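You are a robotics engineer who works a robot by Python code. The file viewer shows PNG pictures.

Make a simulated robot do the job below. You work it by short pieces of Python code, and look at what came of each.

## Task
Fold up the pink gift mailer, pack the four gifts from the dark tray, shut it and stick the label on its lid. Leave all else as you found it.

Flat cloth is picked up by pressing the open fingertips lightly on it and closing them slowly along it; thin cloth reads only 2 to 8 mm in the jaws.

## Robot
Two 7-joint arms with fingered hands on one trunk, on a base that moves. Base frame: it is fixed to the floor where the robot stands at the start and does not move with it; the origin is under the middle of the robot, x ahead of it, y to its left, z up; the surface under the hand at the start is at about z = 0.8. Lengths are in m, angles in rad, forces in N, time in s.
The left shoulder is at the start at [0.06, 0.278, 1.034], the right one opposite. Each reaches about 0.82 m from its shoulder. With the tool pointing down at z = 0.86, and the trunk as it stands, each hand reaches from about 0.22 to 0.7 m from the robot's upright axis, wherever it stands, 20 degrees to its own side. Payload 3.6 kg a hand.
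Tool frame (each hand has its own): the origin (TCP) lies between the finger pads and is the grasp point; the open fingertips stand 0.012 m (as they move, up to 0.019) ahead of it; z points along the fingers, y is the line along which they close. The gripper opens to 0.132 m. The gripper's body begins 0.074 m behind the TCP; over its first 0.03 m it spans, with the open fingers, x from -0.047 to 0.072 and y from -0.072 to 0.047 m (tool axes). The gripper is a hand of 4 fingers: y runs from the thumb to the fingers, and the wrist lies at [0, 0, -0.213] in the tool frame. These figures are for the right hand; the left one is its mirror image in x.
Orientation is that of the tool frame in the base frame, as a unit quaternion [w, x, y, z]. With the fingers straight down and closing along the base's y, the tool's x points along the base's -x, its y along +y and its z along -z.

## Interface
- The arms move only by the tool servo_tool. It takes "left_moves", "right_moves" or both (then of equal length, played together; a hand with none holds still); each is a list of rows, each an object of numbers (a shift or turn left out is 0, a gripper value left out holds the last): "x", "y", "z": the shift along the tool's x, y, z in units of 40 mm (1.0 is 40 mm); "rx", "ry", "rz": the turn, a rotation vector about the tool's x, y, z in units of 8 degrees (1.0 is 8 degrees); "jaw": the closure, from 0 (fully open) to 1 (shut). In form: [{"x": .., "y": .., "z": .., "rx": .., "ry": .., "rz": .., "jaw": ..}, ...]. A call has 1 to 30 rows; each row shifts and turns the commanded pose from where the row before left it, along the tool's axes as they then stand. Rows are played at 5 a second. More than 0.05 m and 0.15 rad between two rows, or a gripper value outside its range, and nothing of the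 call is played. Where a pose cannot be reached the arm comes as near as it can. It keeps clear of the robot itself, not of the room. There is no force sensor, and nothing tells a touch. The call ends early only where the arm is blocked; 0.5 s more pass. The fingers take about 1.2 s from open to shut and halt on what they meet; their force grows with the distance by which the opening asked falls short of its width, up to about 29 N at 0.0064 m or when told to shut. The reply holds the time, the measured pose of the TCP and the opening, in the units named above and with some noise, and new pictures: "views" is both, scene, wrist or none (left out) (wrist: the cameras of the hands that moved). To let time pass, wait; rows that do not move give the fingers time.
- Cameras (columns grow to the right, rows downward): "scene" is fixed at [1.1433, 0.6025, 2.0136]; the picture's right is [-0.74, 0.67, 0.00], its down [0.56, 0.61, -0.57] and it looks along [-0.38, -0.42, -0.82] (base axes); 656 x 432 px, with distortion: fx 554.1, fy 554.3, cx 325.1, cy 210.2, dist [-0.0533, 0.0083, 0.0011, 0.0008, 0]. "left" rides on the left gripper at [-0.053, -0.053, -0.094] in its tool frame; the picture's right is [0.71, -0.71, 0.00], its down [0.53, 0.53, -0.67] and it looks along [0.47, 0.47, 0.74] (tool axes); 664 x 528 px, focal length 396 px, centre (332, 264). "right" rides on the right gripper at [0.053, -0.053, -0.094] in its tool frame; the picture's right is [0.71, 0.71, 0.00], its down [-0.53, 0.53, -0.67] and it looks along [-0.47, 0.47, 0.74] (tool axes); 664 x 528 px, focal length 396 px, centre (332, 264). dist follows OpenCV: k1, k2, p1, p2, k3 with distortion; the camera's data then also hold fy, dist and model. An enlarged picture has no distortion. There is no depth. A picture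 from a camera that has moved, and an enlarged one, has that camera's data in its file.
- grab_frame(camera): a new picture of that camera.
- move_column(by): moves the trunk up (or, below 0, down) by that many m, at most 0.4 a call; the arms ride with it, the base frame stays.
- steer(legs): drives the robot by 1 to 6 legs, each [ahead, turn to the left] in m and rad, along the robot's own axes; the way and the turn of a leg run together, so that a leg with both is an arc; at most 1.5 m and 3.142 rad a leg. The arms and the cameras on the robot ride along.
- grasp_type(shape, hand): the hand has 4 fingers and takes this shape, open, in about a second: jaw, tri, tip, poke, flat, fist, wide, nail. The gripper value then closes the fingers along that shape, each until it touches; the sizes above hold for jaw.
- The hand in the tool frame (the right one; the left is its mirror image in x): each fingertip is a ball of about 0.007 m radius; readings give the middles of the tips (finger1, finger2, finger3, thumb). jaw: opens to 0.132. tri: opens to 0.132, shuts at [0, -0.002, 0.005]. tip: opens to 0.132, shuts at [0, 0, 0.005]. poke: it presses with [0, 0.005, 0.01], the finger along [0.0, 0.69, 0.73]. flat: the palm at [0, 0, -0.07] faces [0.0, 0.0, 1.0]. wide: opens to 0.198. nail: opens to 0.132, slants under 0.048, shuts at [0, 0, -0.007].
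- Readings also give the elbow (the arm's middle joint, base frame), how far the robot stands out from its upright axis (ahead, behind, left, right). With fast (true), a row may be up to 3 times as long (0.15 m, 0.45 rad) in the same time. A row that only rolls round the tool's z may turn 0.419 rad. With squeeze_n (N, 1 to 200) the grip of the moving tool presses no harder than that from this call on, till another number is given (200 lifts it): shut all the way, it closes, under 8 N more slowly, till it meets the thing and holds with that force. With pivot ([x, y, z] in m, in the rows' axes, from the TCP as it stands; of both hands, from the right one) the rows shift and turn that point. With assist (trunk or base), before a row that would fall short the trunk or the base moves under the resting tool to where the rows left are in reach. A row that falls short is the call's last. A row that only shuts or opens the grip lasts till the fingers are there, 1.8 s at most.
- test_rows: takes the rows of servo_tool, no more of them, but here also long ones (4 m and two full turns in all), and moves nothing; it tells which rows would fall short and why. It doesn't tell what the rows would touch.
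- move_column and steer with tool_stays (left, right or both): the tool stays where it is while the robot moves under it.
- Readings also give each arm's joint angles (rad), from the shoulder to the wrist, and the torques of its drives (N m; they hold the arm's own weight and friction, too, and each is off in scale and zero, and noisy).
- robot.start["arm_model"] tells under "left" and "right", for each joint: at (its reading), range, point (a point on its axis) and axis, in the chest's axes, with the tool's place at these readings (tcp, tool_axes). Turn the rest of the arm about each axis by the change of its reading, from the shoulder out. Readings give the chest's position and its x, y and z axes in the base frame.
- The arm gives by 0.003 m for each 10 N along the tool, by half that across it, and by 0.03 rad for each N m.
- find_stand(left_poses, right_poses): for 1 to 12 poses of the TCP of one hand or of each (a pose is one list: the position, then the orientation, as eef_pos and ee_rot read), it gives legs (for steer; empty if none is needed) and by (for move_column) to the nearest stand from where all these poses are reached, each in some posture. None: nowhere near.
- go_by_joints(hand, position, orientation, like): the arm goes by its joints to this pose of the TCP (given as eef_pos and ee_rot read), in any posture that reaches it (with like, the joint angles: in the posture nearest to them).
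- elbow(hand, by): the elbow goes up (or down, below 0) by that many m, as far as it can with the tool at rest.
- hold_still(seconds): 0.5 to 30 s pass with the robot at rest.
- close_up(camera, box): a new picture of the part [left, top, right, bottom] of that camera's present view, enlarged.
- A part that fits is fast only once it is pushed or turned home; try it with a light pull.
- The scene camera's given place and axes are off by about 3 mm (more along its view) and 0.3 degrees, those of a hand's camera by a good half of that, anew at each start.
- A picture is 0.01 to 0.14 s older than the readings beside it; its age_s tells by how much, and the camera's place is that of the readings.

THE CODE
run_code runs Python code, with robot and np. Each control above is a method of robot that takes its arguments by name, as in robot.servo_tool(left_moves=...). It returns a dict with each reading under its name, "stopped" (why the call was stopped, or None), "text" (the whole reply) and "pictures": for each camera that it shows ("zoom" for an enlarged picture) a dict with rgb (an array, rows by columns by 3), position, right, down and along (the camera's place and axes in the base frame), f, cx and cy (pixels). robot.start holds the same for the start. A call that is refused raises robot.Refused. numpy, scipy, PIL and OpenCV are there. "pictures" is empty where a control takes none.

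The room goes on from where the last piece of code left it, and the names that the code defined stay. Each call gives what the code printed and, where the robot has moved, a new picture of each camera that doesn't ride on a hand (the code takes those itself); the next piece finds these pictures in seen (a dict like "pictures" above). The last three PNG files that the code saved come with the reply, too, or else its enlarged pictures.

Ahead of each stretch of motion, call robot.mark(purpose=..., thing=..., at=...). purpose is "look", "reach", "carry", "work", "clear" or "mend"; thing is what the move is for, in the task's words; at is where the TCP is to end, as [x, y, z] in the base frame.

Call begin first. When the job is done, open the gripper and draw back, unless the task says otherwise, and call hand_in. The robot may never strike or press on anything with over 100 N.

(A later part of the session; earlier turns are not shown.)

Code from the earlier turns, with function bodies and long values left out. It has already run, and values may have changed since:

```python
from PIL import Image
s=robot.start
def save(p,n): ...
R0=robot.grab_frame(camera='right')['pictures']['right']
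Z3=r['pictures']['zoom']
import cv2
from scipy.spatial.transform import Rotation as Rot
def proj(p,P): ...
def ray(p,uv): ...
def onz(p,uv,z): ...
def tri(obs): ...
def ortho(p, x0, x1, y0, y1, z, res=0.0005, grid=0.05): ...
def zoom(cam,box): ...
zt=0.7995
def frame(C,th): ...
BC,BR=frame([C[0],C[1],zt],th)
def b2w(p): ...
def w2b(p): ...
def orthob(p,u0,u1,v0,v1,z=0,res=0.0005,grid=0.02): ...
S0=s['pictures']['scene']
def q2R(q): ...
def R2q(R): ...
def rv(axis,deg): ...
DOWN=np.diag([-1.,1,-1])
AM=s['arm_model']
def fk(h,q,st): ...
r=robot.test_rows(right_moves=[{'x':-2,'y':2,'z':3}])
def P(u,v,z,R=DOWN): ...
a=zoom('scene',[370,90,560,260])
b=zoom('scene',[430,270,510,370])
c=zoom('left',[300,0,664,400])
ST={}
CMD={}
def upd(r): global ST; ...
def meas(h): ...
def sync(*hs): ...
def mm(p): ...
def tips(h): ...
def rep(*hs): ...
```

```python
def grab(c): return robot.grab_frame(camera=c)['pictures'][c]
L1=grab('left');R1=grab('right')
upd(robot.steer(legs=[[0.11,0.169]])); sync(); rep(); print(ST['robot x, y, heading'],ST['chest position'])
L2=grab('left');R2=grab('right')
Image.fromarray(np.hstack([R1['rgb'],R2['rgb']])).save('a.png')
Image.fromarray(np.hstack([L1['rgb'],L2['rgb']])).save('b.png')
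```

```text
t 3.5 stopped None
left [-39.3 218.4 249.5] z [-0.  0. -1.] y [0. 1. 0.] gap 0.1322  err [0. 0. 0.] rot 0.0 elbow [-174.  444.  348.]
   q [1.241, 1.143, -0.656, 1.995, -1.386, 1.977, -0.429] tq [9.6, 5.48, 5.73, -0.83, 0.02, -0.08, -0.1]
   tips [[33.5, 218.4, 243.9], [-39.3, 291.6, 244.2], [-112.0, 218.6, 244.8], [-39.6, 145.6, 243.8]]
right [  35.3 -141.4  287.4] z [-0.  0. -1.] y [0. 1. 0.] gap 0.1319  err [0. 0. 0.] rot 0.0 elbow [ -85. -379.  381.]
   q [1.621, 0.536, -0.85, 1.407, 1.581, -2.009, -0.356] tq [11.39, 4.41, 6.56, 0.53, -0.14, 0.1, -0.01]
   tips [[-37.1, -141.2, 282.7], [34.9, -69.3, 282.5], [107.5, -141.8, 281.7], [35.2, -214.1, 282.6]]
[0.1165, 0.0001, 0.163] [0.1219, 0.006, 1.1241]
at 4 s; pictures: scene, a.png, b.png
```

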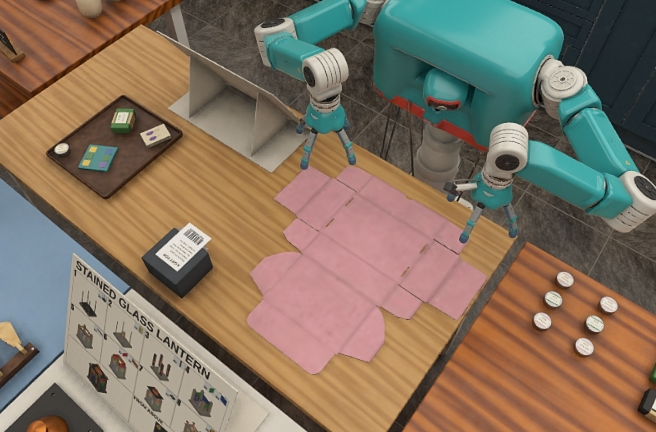

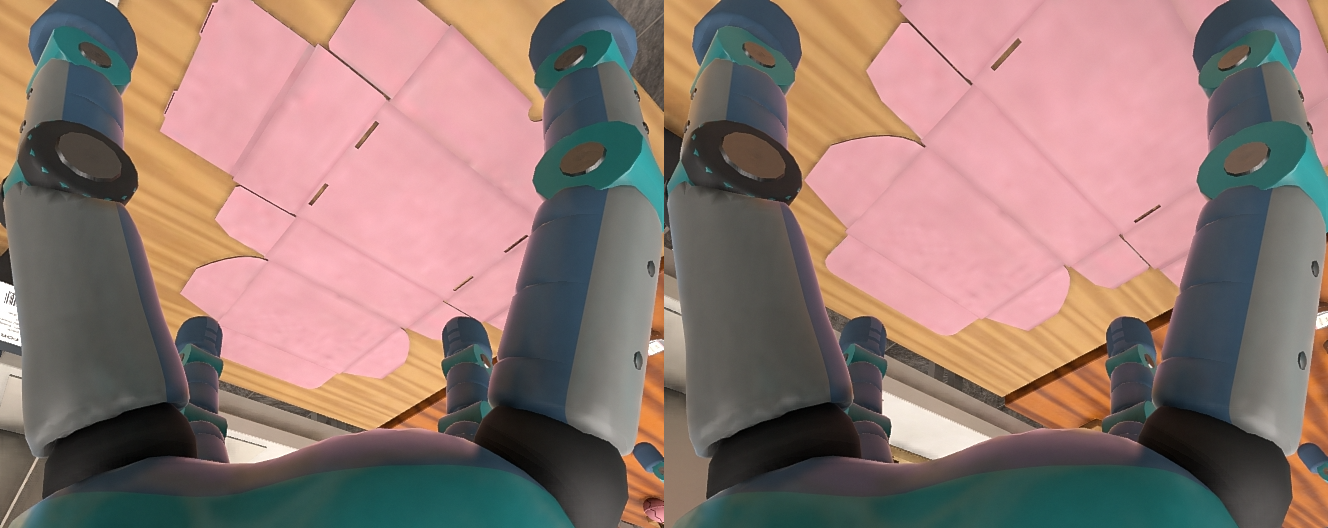

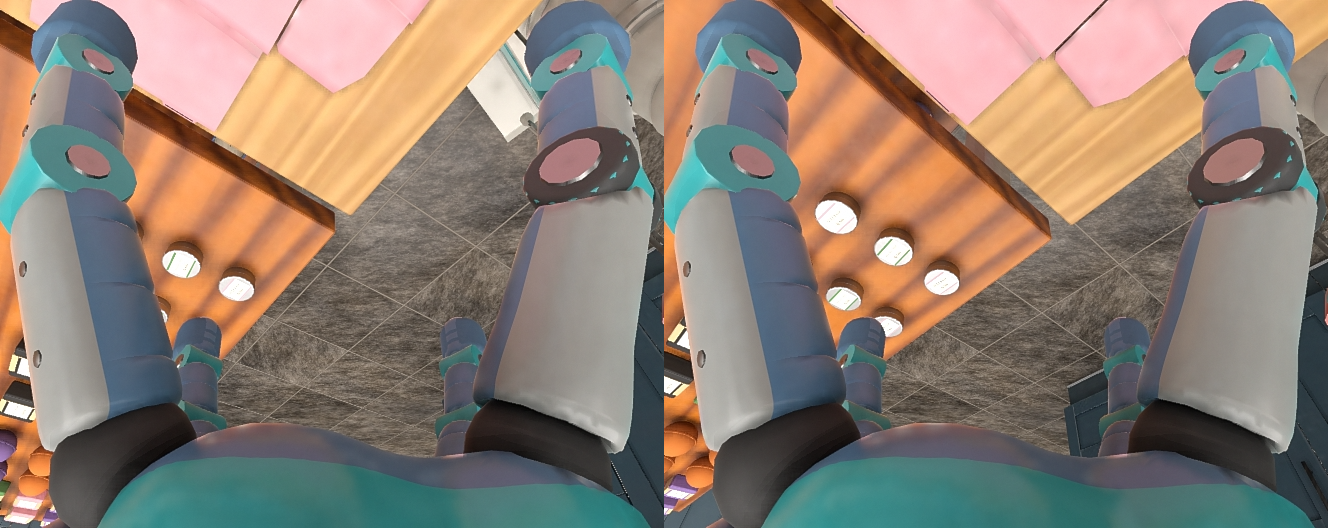

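```python
JAW={'left':0.0,'right':0.0}
def ori(yaw=0,tu=0,tv=0):
    # hand down, yawed; then leaned so that the fingers point toward +u by tu, +v by tv (deg)
    R=rv([0,0,1],yaw)@DOWN
    a=np.hypot(tu,tv)
    if a>1e-9: R=rv([tv,-tu,0],a)@R
    return R
def W(p,R,j=None): return (b2w(np.array(p,float)/1000),BR@R,j)
def cur(h): return mm(CMD[h][0]), BR.T@CMD[h][1]
def dense(h,wps,step,astep):
    p,R=CMD[h]; j=JAW[h]; D=[(p,R,j)]; S=[0.]
    for (p1,R1_,j1) in wps:
        if j1 is None: j1=j
        w=Rot.from_matrix(R.T@R1_).as_rotvec()
        L=max(np.linalg.norm(p1-p)/step,np.linalg.norm(w)/astep,abs(j1-j)/0.17,1e-6)
        n=max(1,int(np.ceil(L*6)))
        for k in range(1,n+1):
            t=k/n; D.append((p+(p1-p)*t,R@Rot.from_rotvec(w*t).as_matrix(),j+(j1-j)*t)); S.append(S[-1]+L/n)
        p,R,j=p1,R1_,j1
    return D,np.array(S)
def sample(D,S,n,ease):
    out=[]
    if ease and n>=5:
        w=np.ones(n); w[0]=0.5; w[-1]=0.35; w[-2]=0.7
    else: w=np.ones(n)
    ts=np.cumsum(w)/w.sum()*S[-1]
    for t in ts:
        i=min(max(np.searchsorted(S,t),1),len(S)-1); f=min(1,(t-S[i-1])/(S[i]-S[i-1]))
        a,b=D[i-1],D[i]
        out.append((a[0]+(b[0]-a[0])*f,a[1]@Rot.from_rotvec(Rot.from_matrix(a[1].T@b[1]).as_rotvec()*f).as_matrix(),a[2]+(b[2]-a[2])*f))
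    return out
def torows(p,R,poses):
    rows=[]
    for p1,R1_,j in poses:
        d=R.T@(p1-p)/0.04; w=Rot.from_matrix(R.T@R1_).as_rotvec()/np.radians(8)
        rows.append(dict(x=float(d[0]),y=float(d[1]),z=float(d[2]),rx=float(w[0]),ry=float(w[1]),rz=float(w[2]),jaw=float(np.clip(j,0,1))))
        p,R=p1,R1_
    return rows
def plan(left=None,right=None,step=0.035,astep=0.13,ease=True):
    dd={h:dense(h,w,step,astep) for h,w in(('left',left),('right',right)) if w}
    L=max(S[-1] for D,S in dd.values()); n=int(np.ceil(L-1e-6)); n=max(n,1)
    if ease and n>=4: n+=2
    return {h:sample(D,S,n,ease) for h,(D,S) in dd.items()}
def test(pl):
    for h,ps in pl.items():
        q=ps if len(ps)<=30 else [ps[int(round(i))] for i in np.linspace(0,len(ps)-1,30)]
        print(h,len(ps),'rows:',robot.test_rows(**{h+'_moves':torows(*CMD[h],q)})['text'].split('\n'+h+' fingertips')[0])
def play(pl,**kw):
    n=len(next(iter(pl.values())))
    for i in range(0,n,30):
        args={h+'_moves':torows(*CMD[h],ps[i:i+30]) for h,ps in pl.items()}
        r=upd(robot.servo_tool(**args,**kw))
        for h,ps in pl.items():
            e=ps[i:i+30][-1]; CMD[h]=(e[0],e[1]); JAW[h]=e[2]
        if r['stopped']:
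            print('STOPPED',r['stopped']); print(r['text']); sync(*pl.keys()); return r
    return r
def go(left=None,right=None,step=0.035,astep=0.13,ease=True,**kw): return play(plan(left,right,step,astep,ease),**kw)
def simik(h,poses,q=None):
    q=np.array(ST[h+'_joint angles'] if q is None else q,float); lim=np.array(AM[h]['range']); out=[]
    for p1,R1_,j in poses:
        for it in range(15):
            p,R,pts,ax=fk(h,q,ST)
            e=np.r_[p1-p,Rot.from_matrix(R1_@R.T).as_rotvec()*0.3]
            J=np.vstack([np.cross(ax,p-pts).T,ax.T*0.3])
            q=np.clip(q+J.T@np.linalg.solve(J@J.T+1e-4*np.eye(6),e),lim[:,0],lim[:,1])
        p,R,pts,ax=fk(h,q,ST); out.append((q.copy(),pts,np.linalg.norm(p1-p)))
    return out
STAND=np.array([(-180+150*t,v,265*t) for t in np.linspace(0,1,14) for v in np.linspace(-770,-350,22)]+[(u,v,z) for v in(-435,-688) for u,z in[(-45,230),(-30,160),(-10,80),(5,10)]])
def standclear(pts,tcp=None):
    ch=[pts[1],pts[3],pts[5]]+([tcp] if tcp is not None else []); best=1e9
    for a,b in zip(ch[:-1],ch[1:]):
        for t in np.linspace(0,1,12):
            best=min(best,np.linalg.norm(STAND-mm(a+(b-a)*t),axis=1).min())
    return best
def predict(h,pl,every=3):
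    o=simik(h,pl[h])
    for i in list(range(0,len(o),every))+[len(o)-1]:
        q,pts,e=o[i]; print(i,mm(pl[h][i][0]).round(),'elbow',mm(pts[3]).round(),'q',q.round(2),'err %.0f'%(e*1000),'stand %.0f'%standclear(pts))
pl=plan(left=[W((-150,90,80),ori(90,15,0),0.68)],right=[W((10,-70,70),ori(45),0.9)])
test(pl);predict('right',pl);predict('left',pl)
```

```text
left 15 rows: left hand would fall short: row 13, 14 (row 13: joint 4, 6 at its end (1 is at the shoulder); short by 0.018 m and 0.122 rad; another posture of the arm reaches the last pose; with assist the robot looks for a place from which the rows are in reach)
right 15 rows: every row is in reach
0 [  34. -139.  279.] elbow [ -84. -375.  374.] q [ 1.6   0.53 -0.86  1.42  1.57 -1.99 -0.38] err 0 stand 122
3 [  29. -123.  231.] elbow [ -82. -372.  347.] q [ 1.53  0.5  -0.91  1.48  1.52 -1.92 -0.51] err 0 stand 97
6 [  23. -107.  183.] elbow [ -82. -366.  320.] q [ 1.46  0.46 -0.96  1.51  1.45 -1.85 -0.66] err 0 stand 76
9 [ 18. -91. 135.] elbow [ -84. -357.  296.] q [ 1.4   0.41 -1.03  1.5   1.39 -1.77 -0.81] err 0 stand 59
12 [ 12. -76.  87.] elbow [ -88. -346.  273.] q [ 1.35  0.36 -1.1   1.47  1.33 -1.69 -0.98] err 0 stand 54
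14 [ 10. -70.  70.] elbow [ -89. -341.  265.] q [ 1.33  0.34 -1.13  1.46  1.3  -1.66 -1.04] err 0 stand 53
0 [-43. 214. 243.] elbow [-176.  447.  343.] q [ 1.22  1.14 -0.66  2.03 -1.4   1.95 -0.35] err 0 stand 597
3 [-68. 185. 206.] elbow [-180.  450.  325.] q [ 1.15  1.13 -0.69  2.2  -1.47  1.83  0.12] err 0 stand 567
6 [-92. 157. 168.] elbow [-174.  442.  304.] q [ 1.1   1.08 -0.76  2.36 -1.61  1.76  0.63] err 0 stand 538
9 [-117.  128.  131.] elbow [-159.  420.  273.] q [ 1.07  0.96 -0.87  2.48 -1.8   1.78  1.15] err 0 stand 510
12 [-141.  100.   93.] elbow [-145.  380.  228.] q [ 1.02  0.78 -1.01  2.51 -2.04  1.88  1.65] err 5 stand 477
14 [-150.   90.   80.] elbow [-144.  362.  209.] q [ 0.99  0.71 -1.06  2.51 -2.12  1.94  1.8 ] err 6 stand 465
at 4 s; pictures: scene
```

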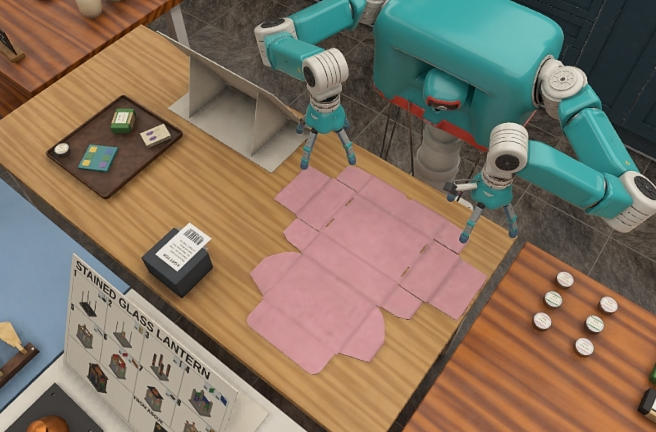

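```python
print('leg foot',mm(onz(b,(210,378),0.0)))
robot.mark(purpose='reach',thing='pink gift mailer',at=list(b2w([0.01,-0.07,0.005])))
upd(robot.move_column(by=0.07,tool_stays='both')); rep(); sync()
def swivel(h,dz,q=None):
    q=np.array(ST[h+'_joint angles'] if q is None else q,float)
    p0,R0_,pts0,_=fk(h,q,ST); z1=pts0[3][2]+dz
    for it in range(200):
        p,R,pts,ax=fk(h,q,ST)
        e=np.r_[p0-p,Rot.from_matrix(R0_@R.T).as_rotvec()*0.3,np.clip(z1-pts[3][2],-0.005,0.005)]
        Je=np.cross(ax,pts[3]-pts)[:,2]*(np.arange(7)<3)
        J=np.vstack([np.cross(ax,p-pts).T,ax.T*0.3,Je])
        q=q+J.T@np.linalg.solve(J@J.T+1e-4*np.eye(7),e)
    return q
def predict(h,pl,every=3,q=None):
    o=simik(h,pl[h],q)
    for i in list(range(0,len(o),every))+[len(o)-1]:
        q,pts,e=o[i]; print(i,mm(pl[h][i][0]).round(),'elbow',mm(pts[3]).round(),'q',q.round(2),'err %.0f'%(e*1000),'stand %.0f'%standclear(pts))
pl=plan(left=[W((-150,90,60),ori(90,15,0),0.68)],right=[W((10,-70,10),ori(45),0.9)])
test(pl);predict('right',pl,5);predict('right',pl,5,swivel('right',0.06));predict('left',pl,5)
```

```text
leg foot [-161.6  267.7 -799.5]
t 5.3 stopped None
left [-39.6 217.4 248.4] z [-0.  0. -1.] y [0. 1. 0.] gap 0.1322  err [-0.3 -1.  -1.1] rot 0.1 elbow [-190.  450.  381.]
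   q [1.07, 1.121, -0.723, 2.044, -1.543, 1.857, -0.464] tq [10.32, 6.97, 6.77, 0.0, 0.17, 0.06, 0.04]
   tips [[33.2, 217.4, 242.6], [-39.6, 290.6, 243.1], [-112.3, 217.7, 243.9], [-39.9, 144.6, 242.7]]
right [  35.  -142.2  287.6] z [-0.  0. -1.] y [0. 1. 0.] gap 0.1319  err [-0.3 -0.8  0.2] rot 0.0 elbow [ -91. -388.  412.]
   q [1.468, 0.525, -0.915, 1.482, 1.494, -1.902, -0.356] tq [12.19, 4.29, 7.81, 0.86, 0.08, -0.15, 0.01]
   tips [[-37.4, -141.9, 282.9], [34.6, -70.1, 282.7], [107.2, -142.6, 281.9], [34.9, -214.9, 282.8]]
left 15 rows: every row is in reach
right 15 rows: every row is in reach
0 [  34. -140.  277.] elbow [ -88. -387.  404.] q [ 1.45  0.52 -0.93  1.49  1.48 -1.88 -0.38] err 0 stand 151
5 [  25. -113.  175.] elbow [ -93. -375.  351.] q [ 1.32  0.44 -1.06  1.5   1.34 -1.72 -0.64] err 0 stand 103
10 [ 16. -86.  72.] elbow [-104. -349.  304.] q [ 1.21  0.32 -1.2   1.37  1.22 -1.54 -0.94] err 0 stand 77
14 [ 10. -70.  10.] elbow [-115. -325.  278.] q [ 1.16  0.22 -1.29  1.23  1.16 -1.42 -1.15] err 0 stand 83
0 [  34. -140.  277.] elbow [ -93. -398.  464.] q [ 1.64  0.62 -1.23  1.5   1.71 -1.65 -0.39] err 0 stand 208
5 [  25. -113.  175.] elbow [ -87. -379.  409.] q [ 1.5   0.51 -1.33  1.5   1.56 -1.5  -0.61] err 0 stand 146
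10 [ 16. -86.  72.] elbow [ -90. -347.  352.] q [ 1.38  0.36 -1.44  1.38  1.43 -1.35 -0.89] err 0 stand 99
14 [ 10. -70.  10.] elbow [-100. -321.  317.] q [ 1.3   0.25 -1.51  1.23  1.37 -1.26 -1.09] err 0 stand 90
0 [-44. 213. 241.] elbow [-190.  452.  377.] q [ 1.05  1.12 -0.73  2.07 -1.56  1.83 -0.39] err 0 stand 595
5 [-84. 166. 172.] elbow [-197.  446.  328.] q [ 0.89  1.04 -0.81  2.3  -1.81  1.71  0.39] err 0 stand 545
10 [-125.  119.  102.] elbow [-202.  408.  250.] q [ 0.73  0.82 -0.97  2.42 -2.24  1.78  1.14] err 0 stand 498
14 [-150.   90.   60.] elbow [-221.  370.  196.] q [ 0.62  0.65 -1.09  2.39 -2.54  1.88  1.51] err 0 stand 466
at 5 s; pictures: scene
```

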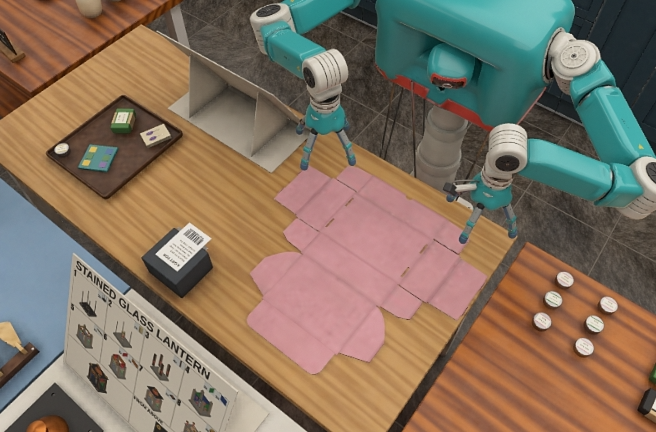

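```python
upd(robot.elbow(hand='right',by=0.07))
upd(robot.grasp_type(shape='nail',hand='left')); print(ST['left_fingertips'],ST['left_finger_gap']); sync(); rep('right')
robot.mark(purpose='reach',thing='front wall of the pink gift mailer',at=list(b2w([-0.155,0.09,0.005])))
go(left=[W((-155,90,50),ori(90,15,0),0.68)],right=[W((15,-60,180),ori(20),0.35),W((10,-60,70),ori(45),0.6)])
rep(); print(ST['left_fingertips'])
print('stand',standclear(fk('right',ST['right_joint angles'],ST)[2]))
L3=grab('left');R3=grab('right')
Image.fromarray(np.hstack([L3['rgb'],R3['rgb']])).save('a.png')
def zs(pb,half=45,cam='scene'):
    ref=S0 if cam=='scene' else grab(cam)
    c=proj(ref,b2w(np.array(pb,float)/1000))[0]; H,Wd=ref['rgb'].shape[:2]; hy=half*H/Wd
    c=[np.clip(c[0],half,Wd-half),np.clip(c[1],hy,H-hy)]
    return zoom(cam,[c[0]-half,c[1]-hy,c[0]+half,c[1]+hy])
a=zs((-155,90,80),60);save(a,'b.png')
```

```text
[[-0.0945, 0.0001, -0.0072], [0.0003, 0.0732, 0.0053], [0.0945, 0.0003, -0.0064], [0.0, -0.0728, 0.0057]] 0.1322
t 7.4 stopped None
right [  35.1 -140.1  287.4] z [-0.  0. -1.] y [0. 1. 0.] gap 0.1319  err [0. 0. 0.] rot 0.0 elbow [ -98. -397.  484.]
   q [1.717, 0.651, -1.304, 1.485, 1.789, -1.614, -0.377] tq [11.55, 4.39, 7.67, -0.7, 0.0, -0.02, 0.04]
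   tips [[-37.3, -139.8, 282.7], [34.9, -68.0, 282.5], [107.3, -140.7, 281.7], [34.8, -212.8, 282.6]]
t 11.7 stopped None
left [-156.8   91.3   51.9] z [ 0.26 -0.   -0.97] y [-0.97 -0.   -0.26] gap 0.0409  err [-1.8  1.3  1.9] rot 0.3 elbow [-190.  378.  230.]
   q [0.784, 0.719, -1.276, 2.412, -2.471, 1.763, 1.693] tq [8.36, 4.21, 5.02, 2.78, 0.04, -0.03, -0.09]
   tips [[-160.1, 188.2, 61.2], [-185.3, 91.3, 51.3], [-158.4, -1.6, 59.6], [-131.1, 91.2, 65.6]]
right [  9.9 -61.9  72.3] z [-0. -0. -1.] y [-0.7   0.71  0.  ] gap 0.0521  err [-0.1 -1.9  2.3] rot 0.3 elbow [ -88. -323.  364.]
   q [1.445, 0.307, -1.503, 1.339, 1.492, -1.314, -1.037] tq [11.65, 4.01, 7.39, 0.57, -0.05, -0.04, 0.0]
   tips [[-12.6, -84.9, 67.6], [-12.5, -37.6, 67.5], [33.0, -39.0, 66.6], [33.0, -85.2, 67.1]]
[[-0.0969, 0.0005, -0.0101], [0.0, 0.0277, -0.0067], [0.0929, -0.0002, -0.0076], [0.0002, -0.0283, -0.0066]]
stand 114.45981827698314
at 12 s; pictures: scene, a.png, b.png
```

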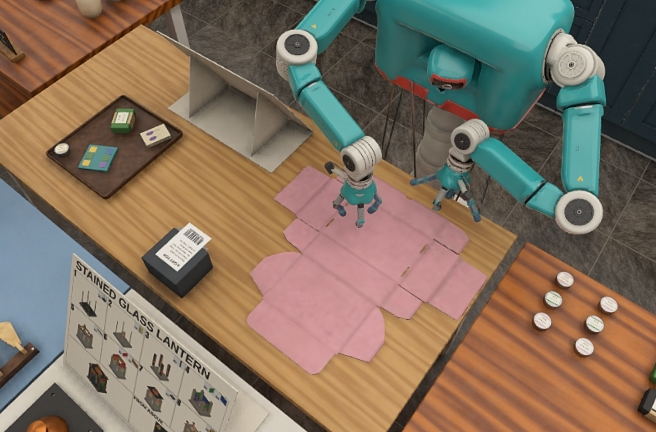

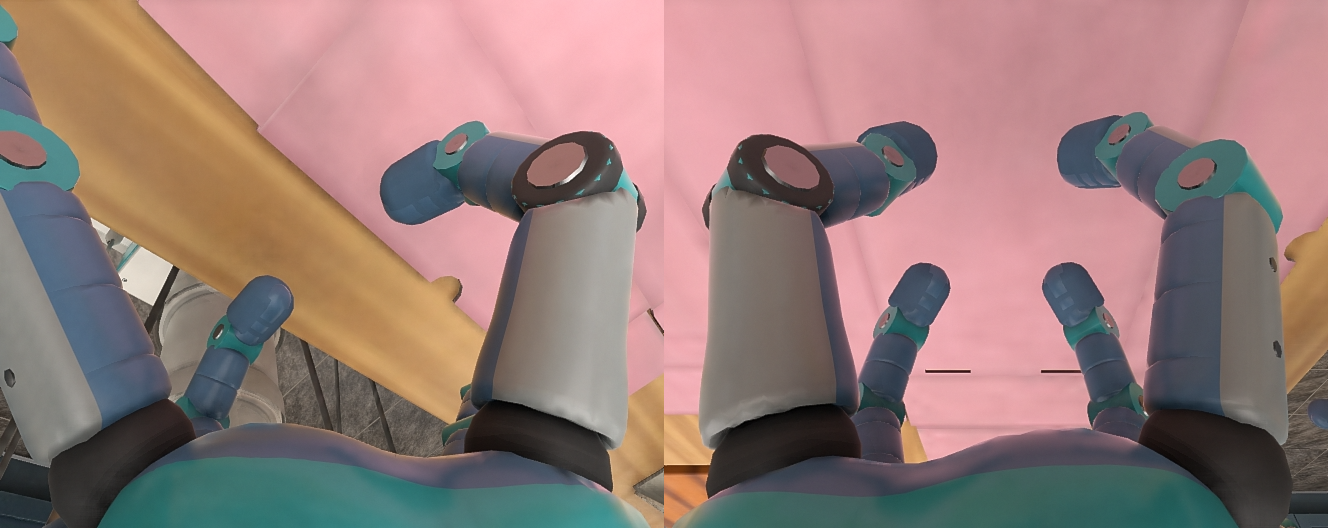

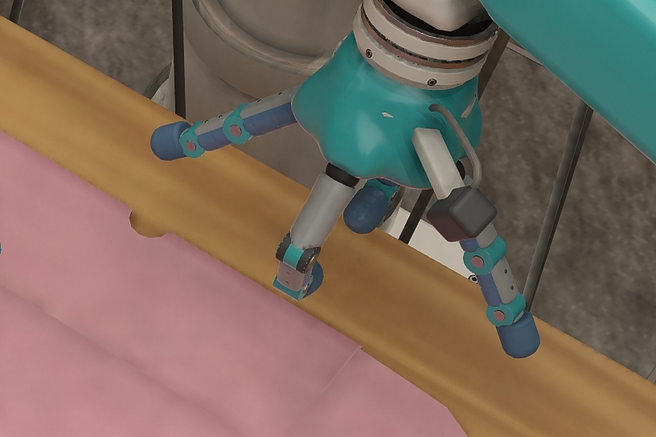

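```python
a=zoom('left',[365,115,505,235]);b=zoom('left',[200,260,330,370])
Image.fromarray(np.hstack([a['rgb'],b['rgb']])).save('a.png')
# blank outline model (mm, box frame)
def outline():
    half=[(-158,0),(-158,121),(-155.3,121),(-152.2,170),(-138.4,195.5),(-88,195.5),(-84,193),(-84,121),(-80,123.5),(-80,202.5),(-76,202.5),(-73.5,284.5),(73.5,284.5),(76,202.5),(80,202.5),(80,123.5),(84,121),(84,193),(88,195.5),(138.4,195.5),(152.2,170),(155.3,121),(158,121),(158,113),(162,128),(175,146),(200,167),(226,182),(282,182),(306,113),(313,113),(313,108),(365,108),(385,90),(385,0)]
    L=[[(u,v*sg,0) for u,v in half] for sg in(1,-1)]
    for sg in(1,-1):
        for su in(1,-1): L.append([(26*su,115.7*sg,0),(59*su,115.7*sg,0),(59*su,119.8*sg,0),(26*su,119.8*sg,0),(26*su,115.7*sg,0)])
    return L
def draw(p,lines,col=(0,255,0),im=None,sc=1):
    if im is None:
        im=np.ascontiguousarray(p['rgb']).copy()
        if sc!=1: im=cv2.resize(im,None,fx=sc,fy=sc,interpolation=cv2.INTER_CUBIC)
    for l in lines:
        l=np.array(l,float); pts=np.vstack([a_+(b_-a_)*np.linspace(0,1,8)[:,None] for a_,b_ in zip(l[:-1],l[1:])])
        Pw=b2w(pts/1000); ok=(Pw-p['position'])@p['along']>0.02; uv=(proj(p,Pw)+0.5)*sc-0.5
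        for i in range(len(uv)-1):
            if ok[i] and ok[i+1] and np.abs(uv[i:i+2]).max()<5000: cv2.line(im,tuple((uv[i]*16).round().astype(int)),tuple((uv[i+1]*16).round().astype(int)),col,1,cv2.LINE_AA,4)
    return im
Image.fromarray(np.hstack([draw(L3,outline()),draw(R3,outline())])).save('b.png')
Image.fromarray(np.hstack([draw(R1,outline()),draw(R2,outline())])).save('c.png')
```

```text
at 12 s; pictures: a.png, b.png, c.png
```

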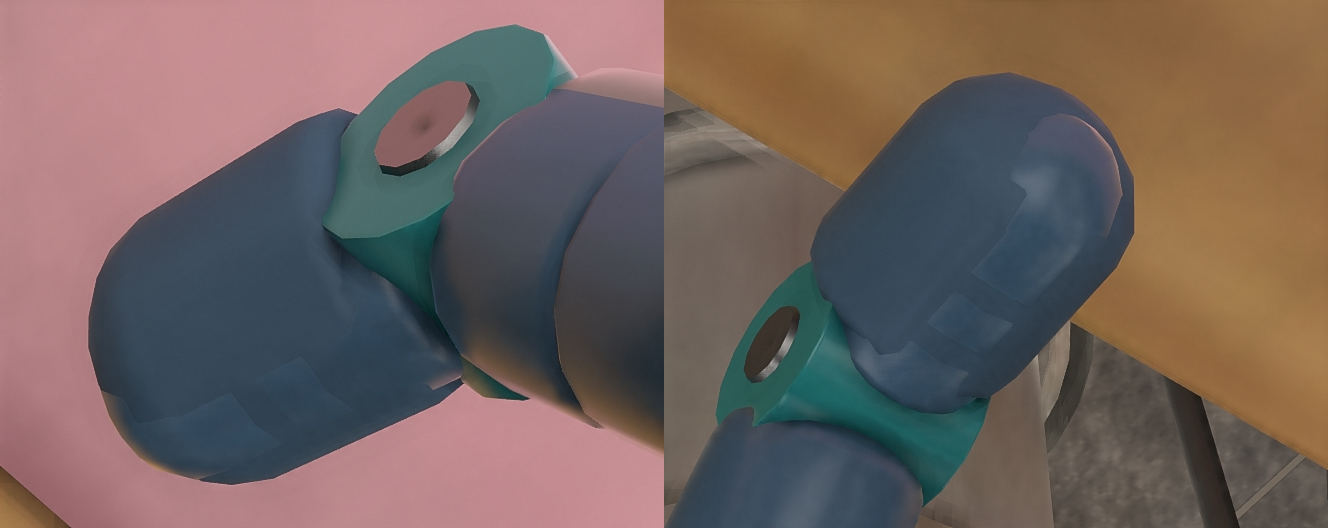

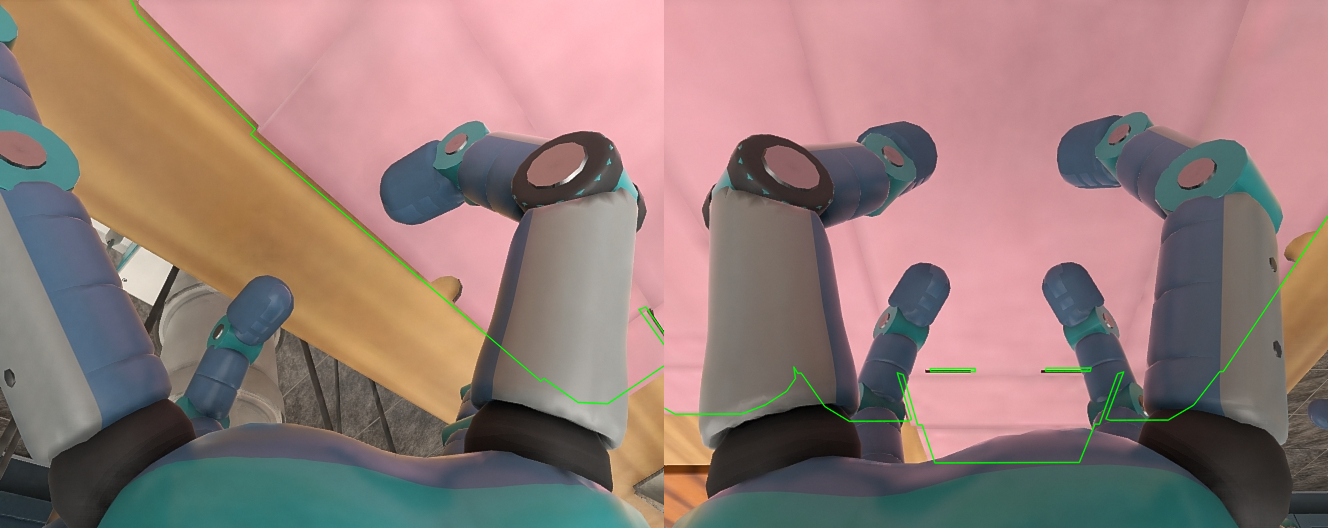

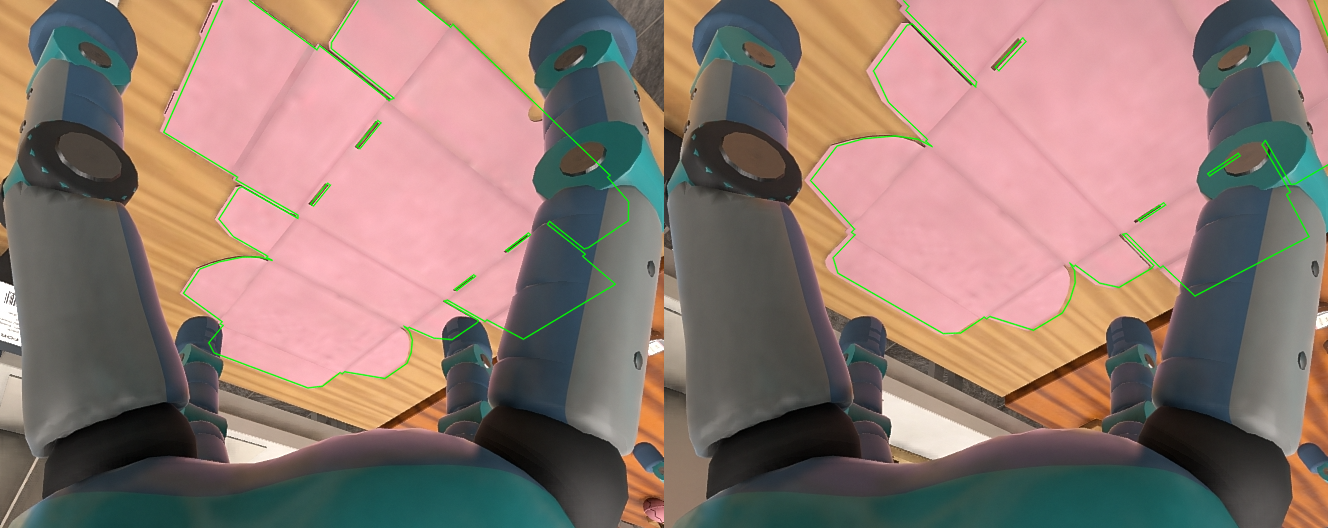

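```python
robot.mark(purpose='work',thing='hold down the floor of the pink gift mailer',at=list(b2w([0.01,-0.06,0.012])))
go(left=[W((-150,88,20),ori(90,15,0),0.68)],right=[W((10,-60,17),ori(45),0.7)])
rep()
for z in (15,13,11):
    go(right=[W((10,-60,z),ori(45))])
    print(z,mm(meas('right')[0]),tips('right')[:,2],ST['right_joint torques'],ST['right_finger_gap'])
```

```text
t 12.6 stopped None
left [-151.4   88.    22.7] z [ 0.26 -0.   -0.97] y [-0.97 -0.   -0.26] gap 0.0412  err [-1.4 -0.   2.7] rot 0.3 elbow [-196.  381.  221.]
   q [0.749, 0.709, -1.318, 2.334, -2.539, 1.691, 1.658] tq [7.48, 3.81, 4.0, 3.84, -0.11, 0.01, 0.04]
   tips [[-154.5, 183.9, 32.6], [-179.9, 87.9, 22.1], [-153.3, -7.4, 31.4], [-125.7, 87.9, 36.4]]
right [ 10.3 -61.5  20.9] z [-0.  0. -1.] y [-0.7   0.71  0.  ] gap 0.0364  err [ 0.3 -1.5  3.9] rot 0.3 elbow [ -96. -312.  330.]
   q [1.361, 0.246, -1.541, 1.234, 1.431, -1.248, -1.077] tq [11.11, 3.31, 6.39, 0.75, -0.14, 0.1, 0.0]
   tips [[-3.4, -75.5, 17.3], [-4.2, -47.3, 17.7], [23.8, -47.2, 17.7], [25.4, -77.2, 16.5]]
15 [ 11.  -61.7  17.1] [11.7 12.5 12.3 13.3] [11.19, 2.58, 6.66, 0.75, -0.1, 0.02, 0.01] 0.0387
13 [ 10.5 -61.9  16.6] [11.2 12.  11.8 12.8] [10.5, 3.37, 5.95, 1.3, -0.02, -0.09, 0.05] 0.0386
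11 [ 10.6 -61.7  16.4] [11.8 11.8 11.6 12.6] [9.54, 2.11, 4.8, 0.91, 0.04, 0.27, 0.02] 0.0398
at 14 s; pictures: scene
```

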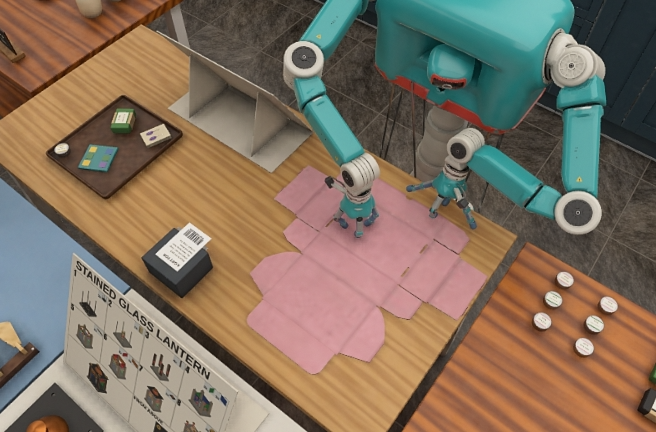

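```python
def camtool(h):
    sg=1 if h=='right' else -1
    r=np.array([0.7071,0.7071*sg,0]); al=np.array([-0.4723*sg,0.4723,0.7443]); d=np.cross(al,r)
    return dict(position=np.array([0.0533*sg,-0.0533,-0.094]),right=r,down=d,along=al,f=396.4,cx=332.,cy=264.)
def onplane(p,uv,n,c):
    d=ray(p,uv); n=np.array(n,float); return p['position']+d*(c-p['position']@n)/(d@n)
ct=camtool('left'); print(ct)
print('tip px',proj(ct,[[0.0002,-0.0283,-0.0066],[0,0.0277,-0.0067]]))
for x in (-0.006,-0.008):
    print(x,'thumb dip',onplane(ct,(456,143),[1,0,0],x).round(4),'pip',onplane(ct,(560,163),[1,0,0],x-0.001).round(4),'f2 dip',onplane(ct,(219,331),[1,0,0],x).round(4))
cr=camtool('right')
print('jaw.6 thumb dip',onplane(cr,(892-664,155),[1,0,0],0.007).round(4),'pip',onplane(cr,(793-664,167),[1,0,0],0.008).round(4), proj(cr,[[0,-0.033,0.005]]))
print('open thumb dip',onplane(cr,(93,55),[1,0,0],0.007).round(4),'pip',onplane(cr,(90,155),[1,0,0],0.008).round(4))
L4=grab('left');R4=grab('right')
Image.fromarray(np.hstack([draw(L4,outline()),draw(R4,outline())])).save('b.png')
a=zs((10,-60,30),40);save(a,'a.png')
```

```text
{'position': array([-0.0533, -0.0533, -0.094 ]), 'right': array([ 0.7071, -0.7071,  0.    ]), 'down': array([ 0.52629453,  0.52629453, -0.66792666]), 'along': array([0.4723, 0.4723, 0.7443]), 'f': 396.4, 'cx': 332.0, 'cy': 264.0}
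tip px [[410.21988895 197.77248252]
 [271.53492366 302.1910301 ]]
-0.006 thumb dip [-0.006  -0.0453 -0.0098] pip [-0.007  -0.0576 -0.0372] f2 dip [-0.006  0.047 -0.011]
-0.008 thumb dip [-0.008  -0.0456 -0.0134] pip [-0.009  -0.0574 -0.0396] f2 dip [-0.008   0.0428 -0.0145]
jaw.6 thumb dip [ 0.007  -0.0405 -0.0103] pip [ 0.008  -0.0545 -0.0357] [[246.70747715 163.88487729]]
open thumb dip [ 0.007  -0.0706 -0.0123] pip [ 0.008  -0.0595 -0.0386]
at 14 s; pictures: b.png, a.png
```

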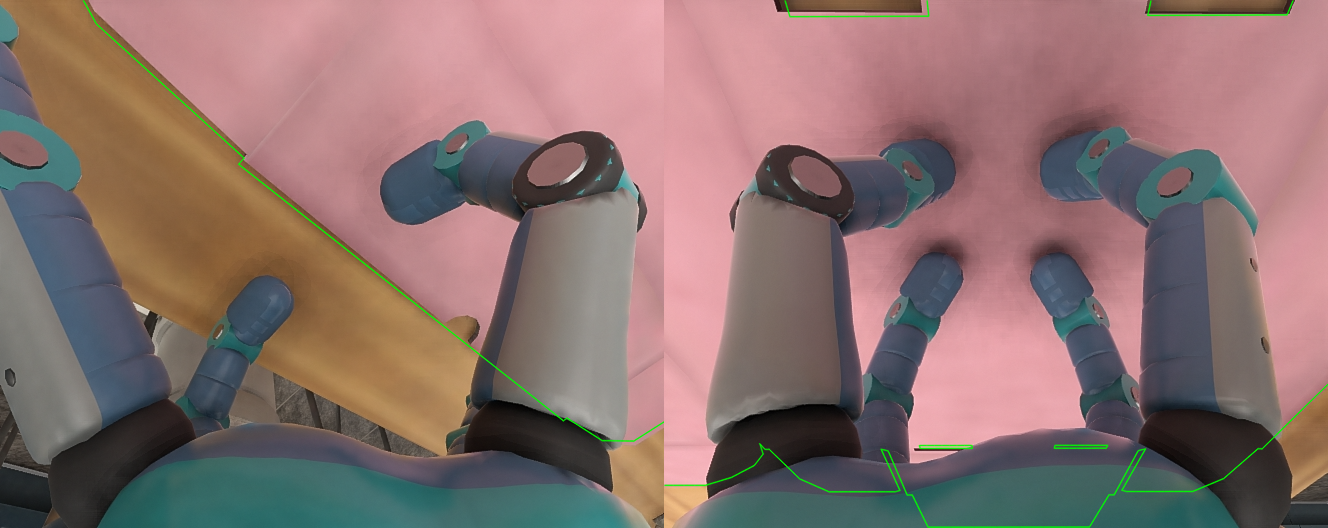

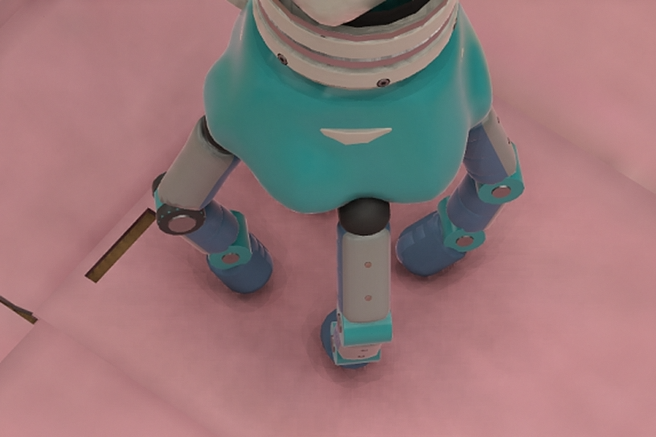

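```python
a=zoom('right',[100,0,280,140]);b=zoom('right',[470,0,650,140])
Image.fromarray(np.hstack([a['rgb'][:140],b['rgb'][:140]])).save('a.png')
print(mm(a['position']))
for im in (a,b):
    g=im['rgb'].astype(int)
    row=g[12]; pink=(row[:,0]-row[:,1]>25)&(row[:,2]-row[:,1]>-6); dark=row.sum(1)<130
    print('pink edges',np.nonzero(np.diff(pink.astype(int)))[0],'dark edges',np.nonzero(np.diff(dark.astype(int)))[0])
Za,Zb=a,b
```

```text
[   9.8 -134.5  109.5]
pink edges [ 52 579] dark edges [47 64]
pink edges [ 47 564] dark edges [559 563]
at 14 s; pictures: a.png
```

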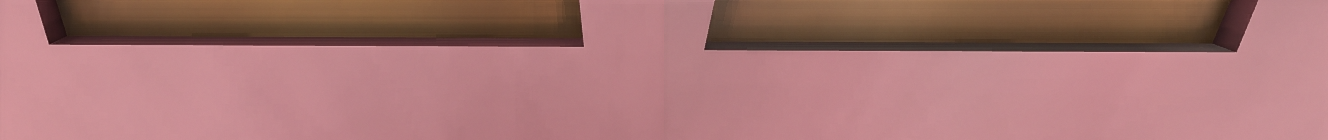

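```python
for zz in (0.002,0.003,0.004):
    z=zt+zz
    T=[mm(onz(Za,(49,44),z)),mm(onz(Za,(583,47),z)),mm(onz(Zb,(705-664,50),z)),mm(onz(Zb,(1237-664,52),z))]
    print(zz,[t[:2].tolist() for t in T],[mm(onz(Za,(67,36),z-t))[:2].tolist() for t in(0.0015,0.002,0.003)],[mm(onz(Zb,(1213-664,43),z-t))[:2].tolist() for t in(0.0015,0.002,0.003)])
# triangulate slot centres over hand views
def blob(p,pb,rad=14):
    c=proj(p,b2w(np.array(pb)/1000))[0]; g=p['rgb'].astype(float)
    m=((g[...,2]-g[...,1])<-8)|(g.sum(2)<330)
    yy,xx=np.mgrid[:m.shape[0],:m.shape[1]]
    a_,b_=proj(p,b2w((np.array(pb)+[[-22,0,0],[22,0,0]])/1000)); d=b_-a_; L=np.linalg.norm(d); d/=L
    t=(xx-a_[0])*d[0]+(yy-a_[1])*d[1]; n=np.abs((xx-a_[0])*d[1]-(yy-a_[1])*d[0])
    m&=(t>0)&(t<L)&(n<9)
    return (xx[m].mean(),yy[m].mean())
for pb,vs in (((42.5,-117.7,2),(R0,R1,R2)),((-42.5,-117.7,2),(R0,R1)),((42.5,117.7,2),(R1,R2,R3)),((-42.5,117.7,2),(R1,R3))):
    X,e=tri([(v,blob(v,pb)) for v in vs]); print(pb,mm(X),np.round(e,4),[mm(onz(v,blob(v,pb),zt+0.003))[:2].tolist() for v in vs])
```

```text
0.002 [[60.6, -116.9], [27.1, -116.6], [-24.8, -116.3], [-58.4, -116.1]] [[60.0, -117.1], [60.3, -117.0], [60.7, -116.8]] [[-57.5, -116.3], [-57.8, -116.3], [-58.5, -116.1]]
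0.003 [[60.1, -117.1], [26.9, -116.8], [-24.5, -116.5], [-57.7, -116.3]] [[59.6, -117.2], [59.8, -117.2], [60.3, -117.0]] [[-56.9, -116.5], [-57.2, -116.4], [-57.8, -116.3]]
0.004 [[59.7, -117.2], [26.7, -117.0], [-24.1, -116.6], [-57.1, -116.4]] [[59.1, -117.4], [59.3, -117.3], [59.8, -117.2]] [[-56.3, -116.7], [-56.6, -116.6], [-57.2, -116.4]]
(42.5, -117.7, 2) [  45.7 -118.8   -4.3] [0.0005 0.0006 0.001 ] [[40.6, -121.5], [41.4, -120.8], [45.0, -121.1]]
(-42.5, -117.7, 2) [ -39.7 -117.    -5.7] [0.0004 0.0004] [[-43.6, -120.7], [-42.1, -120.1]]
(42.5, 117.7, 2) [ 45.6 115.9   0.9] [0.0014 0.0014 0.0012] [[42.9, 113.3], [46.4, 113.4], [45.5, 114.9]]
(-42.5, 117.7, 2) [-50.8 116.    4.7] [0.002 0.002] [[-49.0, 120.0], [-51.9, 115.4]]
at 14 s; pictures: none, as the robot has not moved
```

```python
def at(tip_b,R,tl,j=None): return W(np.array(tip_b,float)-R@np.array(tl,float),R,j)
F2N=np.array([0,27.7,-6.7])
Rl=ori(90,10,0)
robot.mark(purpose='reach',thing='edge of the front wall of the pink gift mailer',at=list(at((-171,85,8),Rl,F2N)[0]))
for z in (11,9,7,5.5):
    go(left=[at((-171,85,z),Rl,F2N)])
    print(z,mm(meas('left')[0]),tips('left').tolist(),ST['left_joint torques'],ST['left_fingertips'][1])
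a=zs((-165,85,5),110,'left');save(a,'a.png')
```

```text
11 [-145.5   84.9   13.6] [[-147.9, 180.7, 24.2], [-174.0, 84.8, 15.3], [-146.3, -11.5, 22.5], [-118.8, 84.7, 25.1]] [7.75, 3.78, 4.36, 3.62, -0.07, 0.0, 0.03] [0.0, 0.0277, -0.0067]
9 [-144.1   85.5   11.1] [[-146.5, 181.4, 21.8], [-172.5, 85.4, 12.7], [-144.9, -10.8, 19.9], [-117.4, 85.4, 22.7]] [8.05, 3.26, 4.33, 3.21, -0.04, 0.08, 0.03] [0.0, 0.0277, -0.0067]
7 [-142.8   86.     8.2] [[-145.2, 181.9, 18.6], [-171.2, 85.9, 9.8], [-143.6, -10.3, 17.3], [-116.1, 85.9, 19.8]] [7.94, 3.4, 4.44, 3.61, 0.01, 0.05, -0.01] [0.0, 0.0277, -0.0067]
5.5 [-142.7   86.3    7.4] [[-145.2, 182.2, 17.8], [-171.2, 86.2, 9.0], [-143.6, -10.0, 16.5], [-116.1, 86.2, 19.0]] [7.82, 4.09, 4.23, 3.16, -0.03, -0.05, -0.12] [0.0, 0.0277, -0.0067]
at 17 s; pictures: scene, a.png
```

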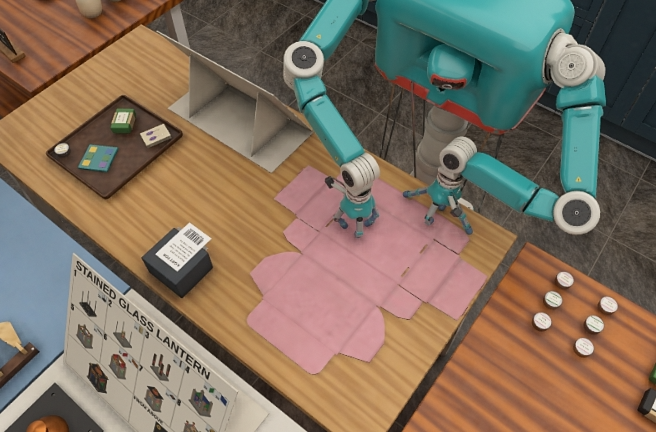

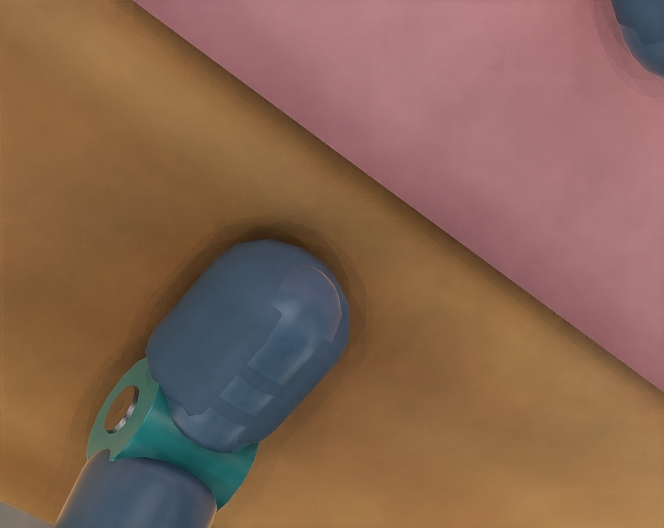

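```python
robot.mark(purpose='work',thing='fold up the front wall of the pink gift mailer',at=list(at((-160,85,8),Rl,F2N)[0]))
go(left=[at((-160,85,5),Rl,F2N)],right=[W((10,-60,9.5),ori(45))],step=0.004)
rep(); print(ST['left_fingertips'])
a=zs((-160,85,5),110,'left');save(a,'a.png')
L5=grab('left');R5=grab('right')
Image.fromarray(np.hstack([draw(L5,outline()),draw(R5,outline())])).save('b.png')
```

```text
t 18.1 stopped None
left [-132.9   87.4    6.1] z [ 0.18  0.   -0.98] y [-0.98 -0.   -0.18] gap 0.0412  err [-1.4  2.4  2.9] rot 0.4 elbow [-194.  376.  224.]
   q [0.761, 0.698, -1.281, 2.201, -2.431, 1.614, 1.569] tq [8.03, 3.53, 4.66, 3.59, -0.07, -0.01, 0.04]
   tips [[-135.3, 183.3, 16.5], [-161.4, 87.3, 7.7], [-133.7, -8.9, 15.2], [-106.3, 87.3, 17.7]]
right [ 13.2 -61.7  16.7] z [ 0.  0. -1.] y [-0.7   0.71  0.  ] gap 0.0403  err [ 3.2 -1.7  7.2] rot 0.3 elbow [ -93. -310.  333.]
   q [1.368, 0.241, -1.566, 1.227, 1.445, -1.225, -1.077] tq [8.46, 2.76, 3.39, 0.5, -0.04, -0.08, 0.02]
   tips [[-6.1, -80.8, 11.0], [-5.6, -43.7, 11.2], [32.1, -44.0, 12.1], [31.8, -80.3, 11.7]]
[[-0.0959, 0.0002, -0.0106], [0.0, 0.0277, -0.0067], [0.0963, -0.0005, -0.0092], [0.0002, -0.0283, -0.0066]]
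at 18 s; pictures: scene, a.png, b.png
```

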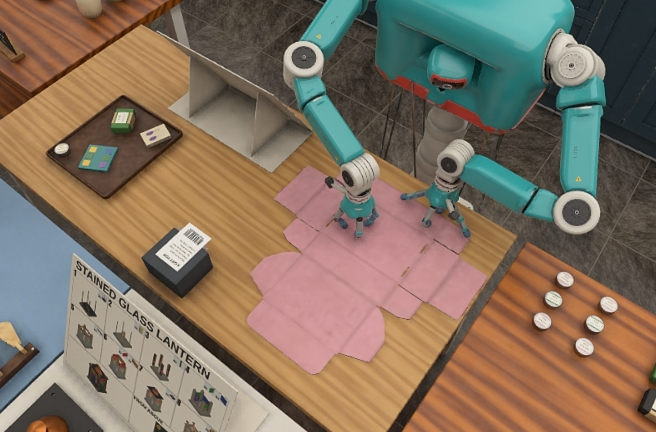

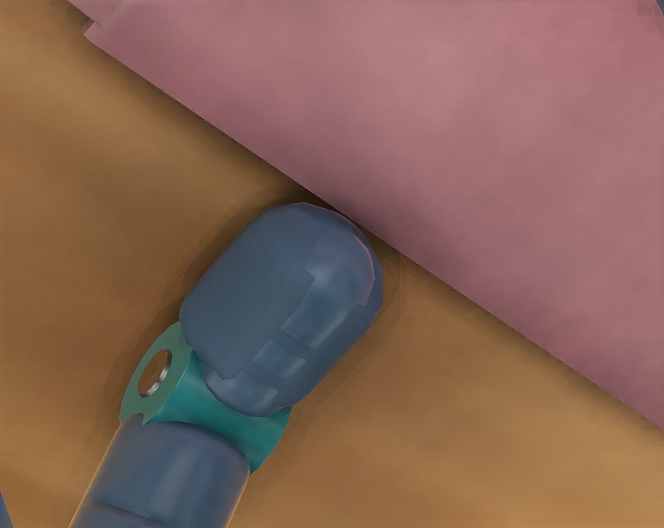

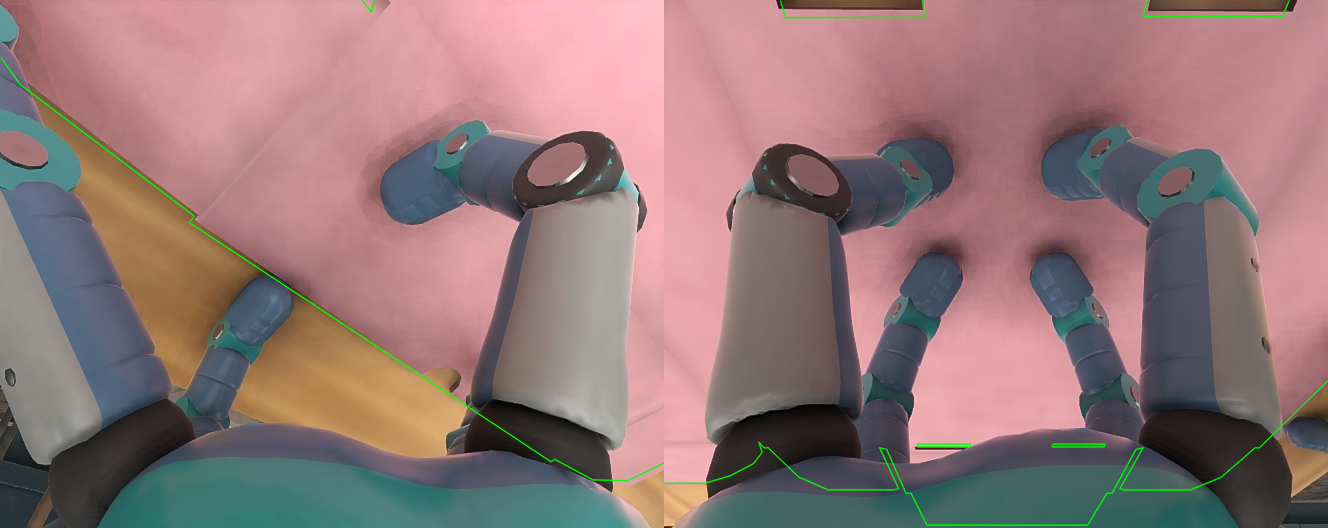

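```python
print(mm(onz(L3,(258,131),zt+0.004)),mm(onz(L4,(245,156),zt+0.004)),mm(onz(a,(84,34),zt+0.004)), mm(onz(a,(660,426),zt+0.004)))
go(left=[at((-157,85,4),Rl,F2N)],step=0.002)
rep(); print(ST['left_fingertips'])
a=zs((-158,85,5),110,'left');save(a,'a.png')
```

```text
[-154.6  120.2    4. ] [-153.7  121.6    4. ] [-154.  121.    4.] [-154.6   35.     4. ]
t 18.9 stopped None
left [-130.9   86.1    6.8] z [ 0.18  0.   -0.98] y [-0.98 -0.   -0.18] gap 0.0419  err [-2.3  1.1  4.6] rot 0.4 elbow [-192.  374.  225.]
   q [0.763, 0.698, -1.278, 2.192, -2.428, 1.607, 1.564] tq [8.57, 4.8, 4.84, 2.68, -0.18, 0.11, 0.01]
   tips [[-133.3, 182.0, 17.2], [-159.4, 86.0, 8.4], [-131.7, -10.2, 15.9], [-104.3, 86.0, 18.4]]
right [ 12.7 -62.1  16.6] z [ 0.  0. -1.] y [-0.7   0.71  0.  ] gap 0.0403  err [ 2.7 -2.1  7.1] rot 0.2 elbow [ -93. -310.  333.]
   q [1.368, 0.241, -1.566, 1.225, 1.445, -1.227, -1.077] tq [8.94, 2.66, 3.68, 0.71, -0.11, 0.05, 0.06]
   tips [[-5.9, -80.4, 11.2], [-6.0, -44.0, 11.1], [32.2, -43.1, 11.3], [30.5, -80.2, 10.7]]
[[-0.0959, 0.0002, -0.0106], [0.0, 0.0277, -0.0067], [0.0963, -0.0005, -0.0092], [0.0002, -0.0283, -0.0066]]
at 19 s; pictures: scene, a.png
```

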